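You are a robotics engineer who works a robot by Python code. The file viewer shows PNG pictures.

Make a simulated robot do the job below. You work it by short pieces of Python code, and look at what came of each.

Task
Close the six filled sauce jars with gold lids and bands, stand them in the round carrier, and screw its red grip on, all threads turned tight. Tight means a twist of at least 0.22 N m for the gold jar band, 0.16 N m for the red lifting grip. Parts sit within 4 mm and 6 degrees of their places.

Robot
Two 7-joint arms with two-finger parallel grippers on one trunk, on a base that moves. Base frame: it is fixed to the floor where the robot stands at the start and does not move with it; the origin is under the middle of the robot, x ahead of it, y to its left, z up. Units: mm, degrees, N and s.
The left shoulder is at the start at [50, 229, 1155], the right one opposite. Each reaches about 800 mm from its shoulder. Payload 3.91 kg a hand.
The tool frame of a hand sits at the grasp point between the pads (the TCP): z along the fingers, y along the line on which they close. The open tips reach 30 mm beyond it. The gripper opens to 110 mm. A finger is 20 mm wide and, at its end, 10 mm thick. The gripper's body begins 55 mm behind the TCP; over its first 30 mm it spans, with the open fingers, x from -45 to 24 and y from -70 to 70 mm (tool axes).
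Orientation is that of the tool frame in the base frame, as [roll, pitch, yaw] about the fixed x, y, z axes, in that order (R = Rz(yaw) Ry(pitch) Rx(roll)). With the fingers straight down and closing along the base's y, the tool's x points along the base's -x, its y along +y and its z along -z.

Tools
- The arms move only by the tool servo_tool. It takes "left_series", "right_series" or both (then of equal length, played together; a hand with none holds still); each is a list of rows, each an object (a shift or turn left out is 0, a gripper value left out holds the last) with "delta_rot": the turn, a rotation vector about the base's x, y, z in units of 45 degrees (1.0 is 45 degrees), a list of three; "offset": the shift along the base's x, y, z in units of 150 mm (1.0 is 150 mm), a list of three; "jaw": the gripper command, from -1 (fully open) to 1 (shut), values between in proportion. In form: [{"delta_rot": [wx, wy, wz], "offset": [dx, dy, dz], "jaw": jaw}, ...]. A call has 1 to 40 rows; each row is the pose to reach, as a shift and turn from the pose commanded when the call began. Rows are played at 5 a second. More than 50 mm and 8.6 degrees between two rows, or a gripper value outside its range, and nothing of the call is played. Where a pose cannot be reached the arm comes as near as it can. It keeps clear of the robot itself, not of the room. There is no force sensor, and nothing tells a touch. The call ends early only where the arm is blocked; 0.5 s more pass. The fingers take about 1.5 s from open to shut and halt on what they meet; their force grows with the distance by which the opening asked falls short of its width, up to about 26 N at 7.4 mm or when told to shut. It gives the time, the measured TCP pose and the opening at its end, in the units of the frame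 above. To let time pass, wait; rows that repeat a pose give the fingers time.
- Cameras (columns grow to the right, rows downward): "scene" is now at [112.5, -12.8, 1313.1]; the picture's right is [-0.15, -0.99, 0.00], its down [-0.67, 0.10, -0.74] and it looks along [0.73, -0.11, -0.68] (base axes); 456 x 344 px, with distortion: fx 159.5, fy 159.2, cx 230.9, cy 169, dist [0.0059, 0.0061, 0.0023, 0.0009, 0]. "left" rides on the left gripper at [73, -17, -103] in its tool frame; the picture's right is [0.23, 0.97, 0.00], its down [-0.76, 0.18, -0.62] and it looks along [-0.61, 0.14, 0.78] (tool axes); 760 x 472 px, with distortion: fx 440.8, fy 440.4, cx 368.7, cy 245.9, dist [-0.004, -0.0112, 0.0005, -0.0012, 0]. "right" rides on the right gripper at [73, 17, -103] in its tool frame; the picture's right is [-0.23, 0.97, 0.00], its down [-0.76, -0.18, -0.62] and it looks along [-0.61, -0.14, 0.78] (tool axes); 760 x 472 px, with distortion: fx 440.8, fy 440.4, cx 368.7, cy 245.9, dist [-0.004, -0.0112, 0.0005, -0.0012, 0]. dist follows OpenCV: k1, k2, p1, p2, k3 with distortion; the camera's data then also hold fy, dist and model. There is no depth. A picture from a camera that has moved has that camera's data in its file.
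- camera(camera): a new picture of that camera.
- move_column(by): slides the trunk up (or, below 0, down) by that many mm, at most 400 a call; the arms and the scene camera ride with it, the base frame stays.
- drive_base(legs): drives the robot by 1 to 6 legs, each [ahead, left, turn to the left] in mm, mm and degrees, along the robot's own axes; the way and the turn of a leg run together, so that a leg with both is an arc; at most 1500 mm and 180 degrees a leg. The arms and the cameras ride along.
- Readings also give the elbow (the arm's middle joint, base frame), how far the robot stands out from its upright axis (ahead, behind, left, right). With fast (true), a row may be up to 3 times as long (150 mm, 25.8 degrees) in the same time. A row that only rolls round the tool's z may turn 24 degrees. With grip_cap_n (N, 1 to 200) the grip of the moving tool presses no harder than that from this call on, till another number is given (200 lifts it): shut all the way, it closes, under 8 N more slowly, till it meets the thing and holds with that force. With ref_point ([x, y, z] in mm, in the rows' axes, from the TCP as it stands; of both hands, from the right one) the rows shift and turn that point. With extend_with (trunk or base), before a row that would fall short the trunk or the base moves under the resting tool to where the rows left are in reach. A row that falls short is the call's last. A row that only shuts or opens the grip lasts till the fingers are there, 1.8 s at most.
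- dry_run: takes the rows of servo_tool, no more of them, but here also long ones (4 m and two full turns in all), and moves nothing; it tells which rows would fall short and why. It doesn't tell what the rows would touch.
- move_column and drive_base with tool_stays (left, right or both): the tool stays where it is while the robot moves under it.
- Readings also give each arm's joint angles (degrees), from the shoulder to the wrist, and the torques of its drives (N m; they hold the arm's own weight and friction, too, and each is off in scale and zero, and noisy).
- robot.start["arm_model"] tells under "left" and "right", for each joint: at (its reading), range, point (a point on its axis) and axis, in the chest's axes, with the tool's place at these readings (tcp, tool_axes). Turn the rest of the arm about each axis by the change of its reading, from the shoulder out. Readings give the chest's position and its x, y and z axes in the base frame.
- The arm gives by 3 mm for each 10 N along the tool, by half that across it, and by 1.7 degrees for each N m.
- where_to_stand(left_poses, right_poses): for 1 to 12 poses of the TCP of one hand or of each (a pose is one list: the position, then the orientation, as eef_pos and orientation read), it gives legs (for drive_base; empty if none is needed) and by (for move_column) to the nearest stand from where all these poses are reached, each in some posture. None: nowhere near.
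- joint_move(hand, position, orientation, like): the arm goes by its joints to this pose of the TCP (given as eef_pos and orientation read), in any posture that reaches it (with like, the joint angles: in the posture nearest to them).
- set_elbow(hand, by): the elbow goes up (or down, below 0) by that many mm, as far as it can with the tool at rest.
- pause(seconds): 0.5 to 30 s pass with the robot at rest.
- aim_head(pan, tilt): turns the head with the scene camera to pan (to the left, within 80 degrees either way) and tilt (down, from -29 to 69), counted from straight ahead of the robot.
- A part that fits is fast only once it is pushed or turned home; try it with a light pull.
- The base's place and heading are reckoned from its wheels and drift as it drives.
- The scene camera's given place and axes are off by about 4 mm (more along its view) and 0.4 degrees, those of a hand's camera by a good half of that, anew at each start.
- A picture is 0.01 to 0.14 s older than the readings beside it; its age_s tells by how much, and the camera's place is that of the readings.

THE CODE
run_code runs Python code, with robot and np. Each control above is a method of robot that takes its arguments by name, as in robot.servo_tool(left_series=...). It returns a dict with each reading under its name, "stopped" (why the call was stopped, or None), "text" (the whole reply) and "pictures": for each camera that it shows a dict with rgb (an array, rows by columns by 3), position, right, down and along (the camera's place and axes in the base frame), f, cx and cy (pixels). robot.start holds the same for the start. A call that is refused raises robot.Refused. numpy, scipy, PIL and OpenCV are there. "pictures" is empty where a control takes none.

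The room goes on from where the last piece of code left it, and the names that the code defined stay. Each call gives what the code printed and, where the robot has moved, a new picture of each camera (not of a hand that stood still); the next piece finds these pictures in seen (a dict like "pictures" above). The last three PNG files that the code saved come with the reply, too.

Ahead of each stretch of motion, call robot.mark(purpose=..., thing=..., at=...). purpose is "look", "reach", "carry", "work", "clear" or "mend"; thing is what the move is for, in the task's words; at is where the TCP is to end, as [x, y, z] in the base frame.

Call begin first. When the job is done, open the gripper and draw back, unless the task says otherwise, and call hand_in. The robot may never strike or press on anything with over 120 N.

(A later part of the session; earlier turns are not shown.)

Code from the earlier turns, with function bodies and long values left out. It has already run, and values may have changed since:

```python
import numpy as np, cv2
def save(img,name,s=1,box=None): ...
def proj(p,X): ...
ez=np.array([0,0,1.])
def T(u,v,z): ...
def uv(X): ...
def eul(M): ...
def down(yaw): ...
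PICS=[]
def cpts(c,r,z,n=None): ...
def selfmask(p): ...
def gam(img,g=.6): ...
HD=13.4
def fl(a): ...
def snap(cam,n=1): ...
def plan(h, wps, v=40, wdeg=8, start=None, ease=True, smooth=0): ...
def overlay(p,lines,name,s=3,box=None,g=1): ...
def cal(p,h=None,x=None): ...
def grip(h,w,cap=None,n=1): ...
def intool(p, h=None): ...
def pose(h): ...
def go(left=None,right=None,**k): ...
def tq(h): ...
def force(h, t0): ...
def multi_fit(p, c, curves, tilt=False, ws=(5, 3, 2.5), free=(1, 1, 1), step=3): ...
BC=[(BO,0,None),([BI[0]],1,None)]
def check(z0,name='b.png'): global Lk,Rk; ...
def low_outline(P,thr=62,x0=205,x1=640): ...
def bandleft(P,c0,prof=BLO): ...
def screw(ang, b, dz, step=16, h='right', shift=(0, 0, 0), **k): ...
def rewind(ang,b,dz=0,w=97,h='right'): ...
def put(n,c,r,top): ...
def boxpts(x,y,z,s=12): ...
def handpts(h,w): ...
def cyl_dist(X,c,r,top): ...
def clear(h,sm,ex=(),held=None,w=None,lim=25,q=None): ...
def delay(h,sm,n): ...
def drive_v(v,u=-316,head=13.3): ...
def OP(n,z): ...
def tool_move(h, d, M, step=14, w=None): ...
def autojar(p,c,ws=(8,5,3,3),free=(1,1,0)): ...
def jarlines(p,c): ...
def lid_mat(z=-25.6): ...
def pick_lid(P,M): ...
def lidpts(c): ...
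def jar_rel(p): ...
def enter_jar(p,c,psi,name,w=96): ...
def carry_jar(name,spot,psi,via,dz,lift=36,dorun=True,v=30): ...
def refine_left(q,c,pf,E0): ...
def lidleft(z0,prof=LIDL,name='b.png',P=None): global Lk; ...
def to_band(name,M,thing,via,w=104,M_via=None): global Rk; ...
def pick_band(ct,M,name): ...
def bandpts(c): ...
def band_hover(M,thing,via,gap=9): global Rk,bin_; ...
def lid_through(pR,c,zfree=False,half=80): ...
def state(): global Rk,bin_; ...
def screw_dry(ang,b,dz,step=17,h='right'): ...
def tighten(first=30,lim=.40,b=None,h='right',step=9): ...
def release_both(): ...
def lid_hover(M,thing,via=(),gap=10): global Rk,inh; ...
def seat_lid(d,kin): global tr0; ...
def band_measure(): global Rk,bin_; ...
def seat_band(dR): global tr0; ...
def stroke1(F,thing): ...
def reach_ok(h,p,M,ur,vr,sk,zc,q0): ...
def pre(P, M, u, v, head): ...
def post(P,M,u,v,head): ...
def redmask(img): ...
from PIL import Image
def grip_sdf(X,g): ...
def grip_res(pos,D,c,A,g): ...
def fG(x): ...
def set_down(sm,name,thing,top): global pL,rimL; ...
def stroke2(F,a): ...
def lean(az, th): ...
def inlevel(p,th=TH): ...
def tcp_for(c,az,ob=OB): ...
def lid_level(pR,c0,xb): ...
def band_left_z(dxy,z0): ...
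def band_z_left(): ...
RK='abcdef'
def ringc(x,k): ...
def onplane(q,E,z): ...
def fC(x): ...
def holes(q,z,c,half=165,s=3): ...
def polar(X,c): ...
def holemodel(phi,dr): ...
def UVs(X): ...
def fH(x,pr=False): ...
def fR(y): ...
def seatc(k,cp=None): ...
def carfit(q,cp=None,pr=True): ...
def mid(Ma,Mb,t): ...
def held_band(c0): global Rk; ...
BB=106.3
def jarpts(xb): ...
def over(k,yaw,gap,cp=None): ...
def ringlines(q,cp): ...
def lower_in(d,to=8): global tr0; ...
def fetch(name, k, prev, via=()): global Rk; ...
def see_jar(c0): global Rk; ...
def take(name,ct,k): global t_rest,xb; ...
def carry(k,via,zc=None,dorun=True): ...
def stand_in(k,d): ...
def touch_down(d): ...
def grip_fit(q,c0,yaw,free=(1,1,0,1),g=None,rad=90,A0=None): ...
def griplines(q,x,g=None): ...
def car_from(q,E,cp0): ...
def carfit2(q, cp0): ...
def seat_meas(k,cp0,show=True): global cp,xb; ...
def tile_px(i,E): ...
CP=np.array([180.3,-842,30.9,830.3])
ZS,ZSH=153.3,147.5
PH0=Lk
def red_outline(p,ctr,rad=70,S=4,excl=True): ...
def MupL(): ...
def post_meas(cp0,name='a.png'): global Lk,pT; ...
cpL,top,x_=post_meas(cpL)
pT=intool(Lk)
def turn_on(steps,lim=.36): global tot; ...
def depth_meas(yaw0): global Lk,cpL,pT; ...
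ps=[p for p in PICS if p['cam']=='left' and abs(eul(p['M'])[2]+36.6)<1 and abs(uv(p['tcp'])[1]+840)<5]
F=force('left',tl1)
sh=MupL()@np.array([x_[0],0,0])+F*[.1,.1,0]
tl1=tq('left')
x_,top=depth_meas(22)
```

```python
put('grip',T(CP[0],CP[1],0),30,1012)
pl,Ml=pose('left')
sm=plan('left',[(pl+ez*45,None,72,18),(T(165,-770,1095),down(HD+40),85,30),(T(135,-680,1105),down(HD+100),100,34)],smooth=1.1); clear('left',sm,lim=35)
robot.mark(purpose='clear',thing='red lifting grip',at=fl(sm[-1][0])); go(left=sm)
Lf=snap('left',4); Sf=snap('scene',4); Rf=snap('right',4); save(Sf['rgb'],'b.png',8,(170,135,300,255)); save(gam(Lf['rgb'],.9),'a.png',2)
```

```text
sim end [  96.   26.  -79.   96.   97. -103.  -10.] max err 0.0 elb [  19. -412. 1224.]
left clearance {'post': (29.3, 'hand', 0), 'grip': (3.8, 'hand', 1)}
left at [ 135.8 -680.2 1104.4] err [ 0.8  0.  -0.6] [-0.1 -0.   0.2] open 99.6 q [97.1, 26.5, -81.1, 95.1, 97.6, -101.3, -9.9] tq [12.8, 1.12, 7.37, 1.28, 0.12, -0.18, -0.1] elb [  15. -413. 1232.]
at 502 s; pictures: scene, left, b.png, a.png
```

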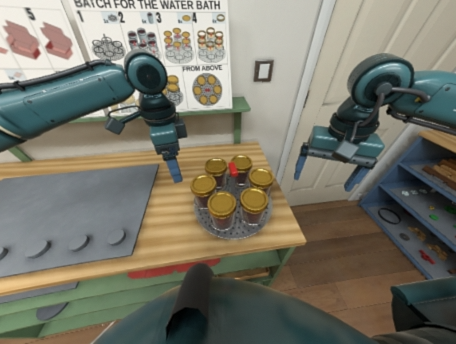

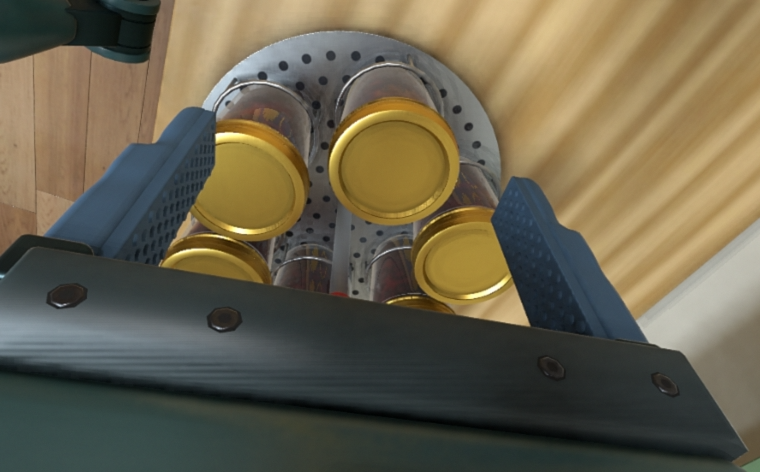

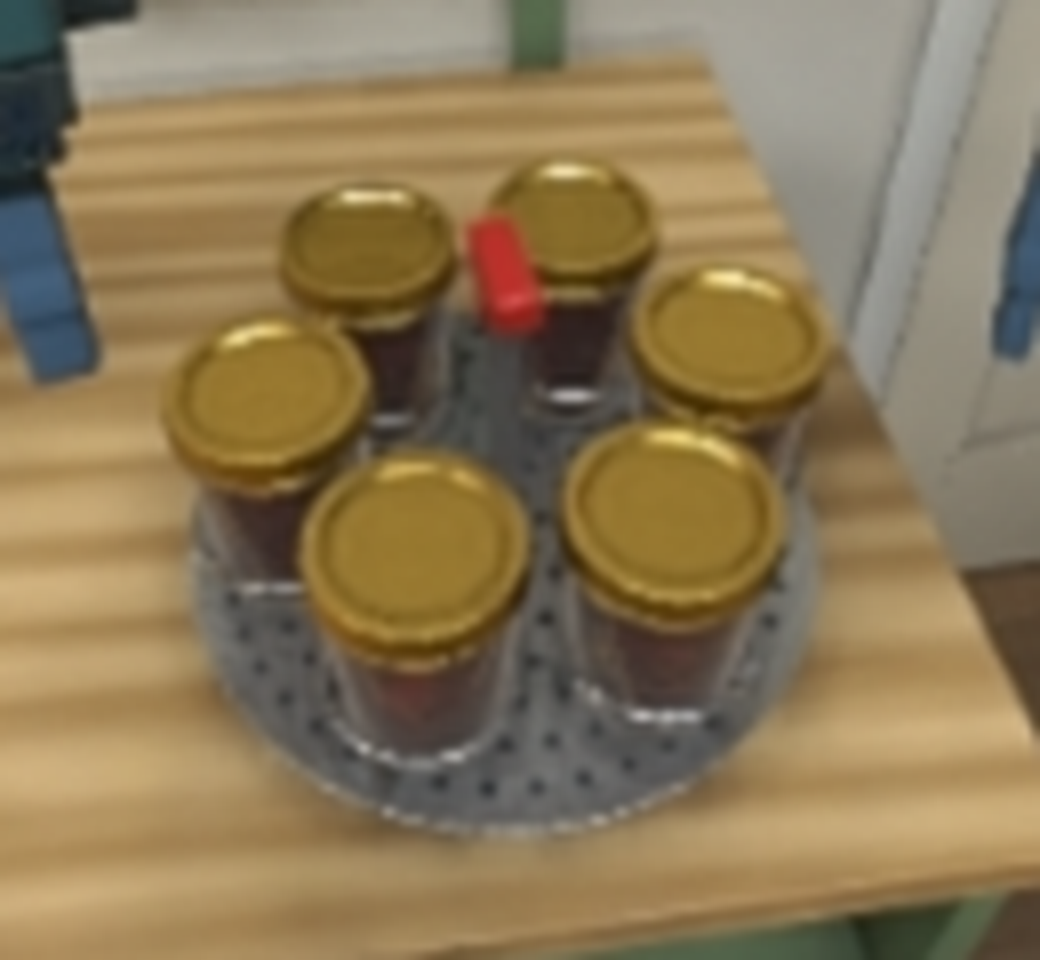

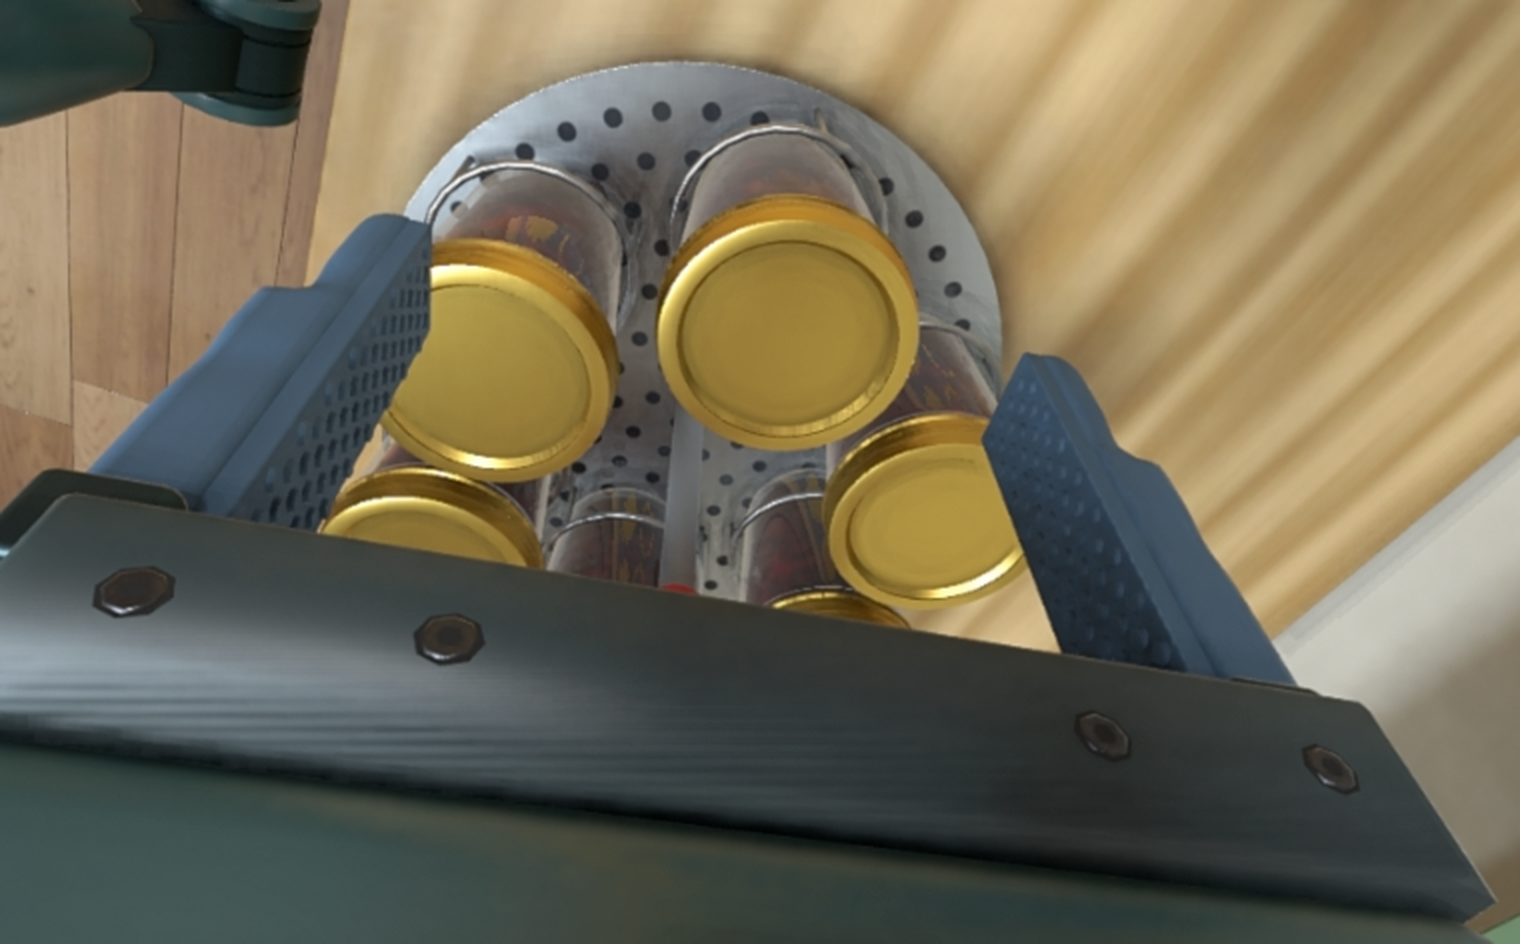

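```python
i0=[i for i,p in enumerate(PICS) if p is PH0][0]; res={k:[] for k in RK}
for P in [p for p in PICS[i0:] if p['cam']=='left']:
    q=cal(P)
    try: c_=carfit(q,np.array([181.5,-840,30.8,829.8]),False)
    except Exception: continue
    if np.linalg.norm(c_[:2]-[181.5,-840])>5: continue
    for k in RK:
        s=seatc(k,c_)+ez*(BB-2.1); a=proj(q,cpts(s,44,s[2]+17,24)); m=selfmask(P)
        ok=(a[:,0]>5)&(a[:,0]<755)&(a[:,1]>5)&(a[:,1]<245+a[:,0]*.14); ok[ok]=~m[a[ok,1].astype(int),a[ok,0].astype(int)]
        if ok.mean()<.75: continue
        x,e,_=multi_fit(q,s,BC,False,ws=(6,4,2.5))
        if e[1]<.25: res[k].append(uv(x[:3])-uv(s))
for k in RK: print(k,len(res[k]),np.median(res[k],0).round(1) if res[k] else None)
```

```text
a 7 [ 0.2 -1.6 -0.1]
b 2 [ 0.7 -0.5  0.4]
c 4 [-1.1 -1.5  0.6]
d 0 None
e 2 [-1.4  1.8  0.3]
f 3 [-0.9  1.2 -0.2]
at 502 s; pictures: none, as the robot has not moved
```

```python
for P in [p for p in PICS[i0:] if p['cam']=='left']:
    q=cal(P)
    try: c_=carfit(q,np.array([181.5,-840,30.8,829.8]),False)
    except Exception: continue
    s=seatc('d',c_)+ez*(BB-2.1); a=proj(q,cpts(s,44,s[2]+17,24)); m=selfmask(P)
    ok=(a[:,0]>5)&(a[:,0]<755)&(a[:,1]>5)&(a[:,1]<245+a[:,0]*.14); ok[ok]=~m[a[ok,1].astype(int),a[ok,0].astype(int)]
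    if ok.mean()<.5: continue
    x,e,_=multi_fit(q,s,BC,False,ws=(6,4,2.5)); print(round(ok.mean(),2),(uv(x[:3])-uv(s)).round(1),e)
```

```text
0.62 [ 0.2  2.1 -0.1] (283, 0.16)
0.67 [-0.9  1.7  0.9] (286, 0.14)
0.67 [-0.8  1.7  0.6] (281, 0.14)
0.67 [-0.9  1.7  1. ] (286, 0.13)
at 502 s; pictures: none, as the robot has not moved
```

Request:
hand_in()

```text
Handed in.
```

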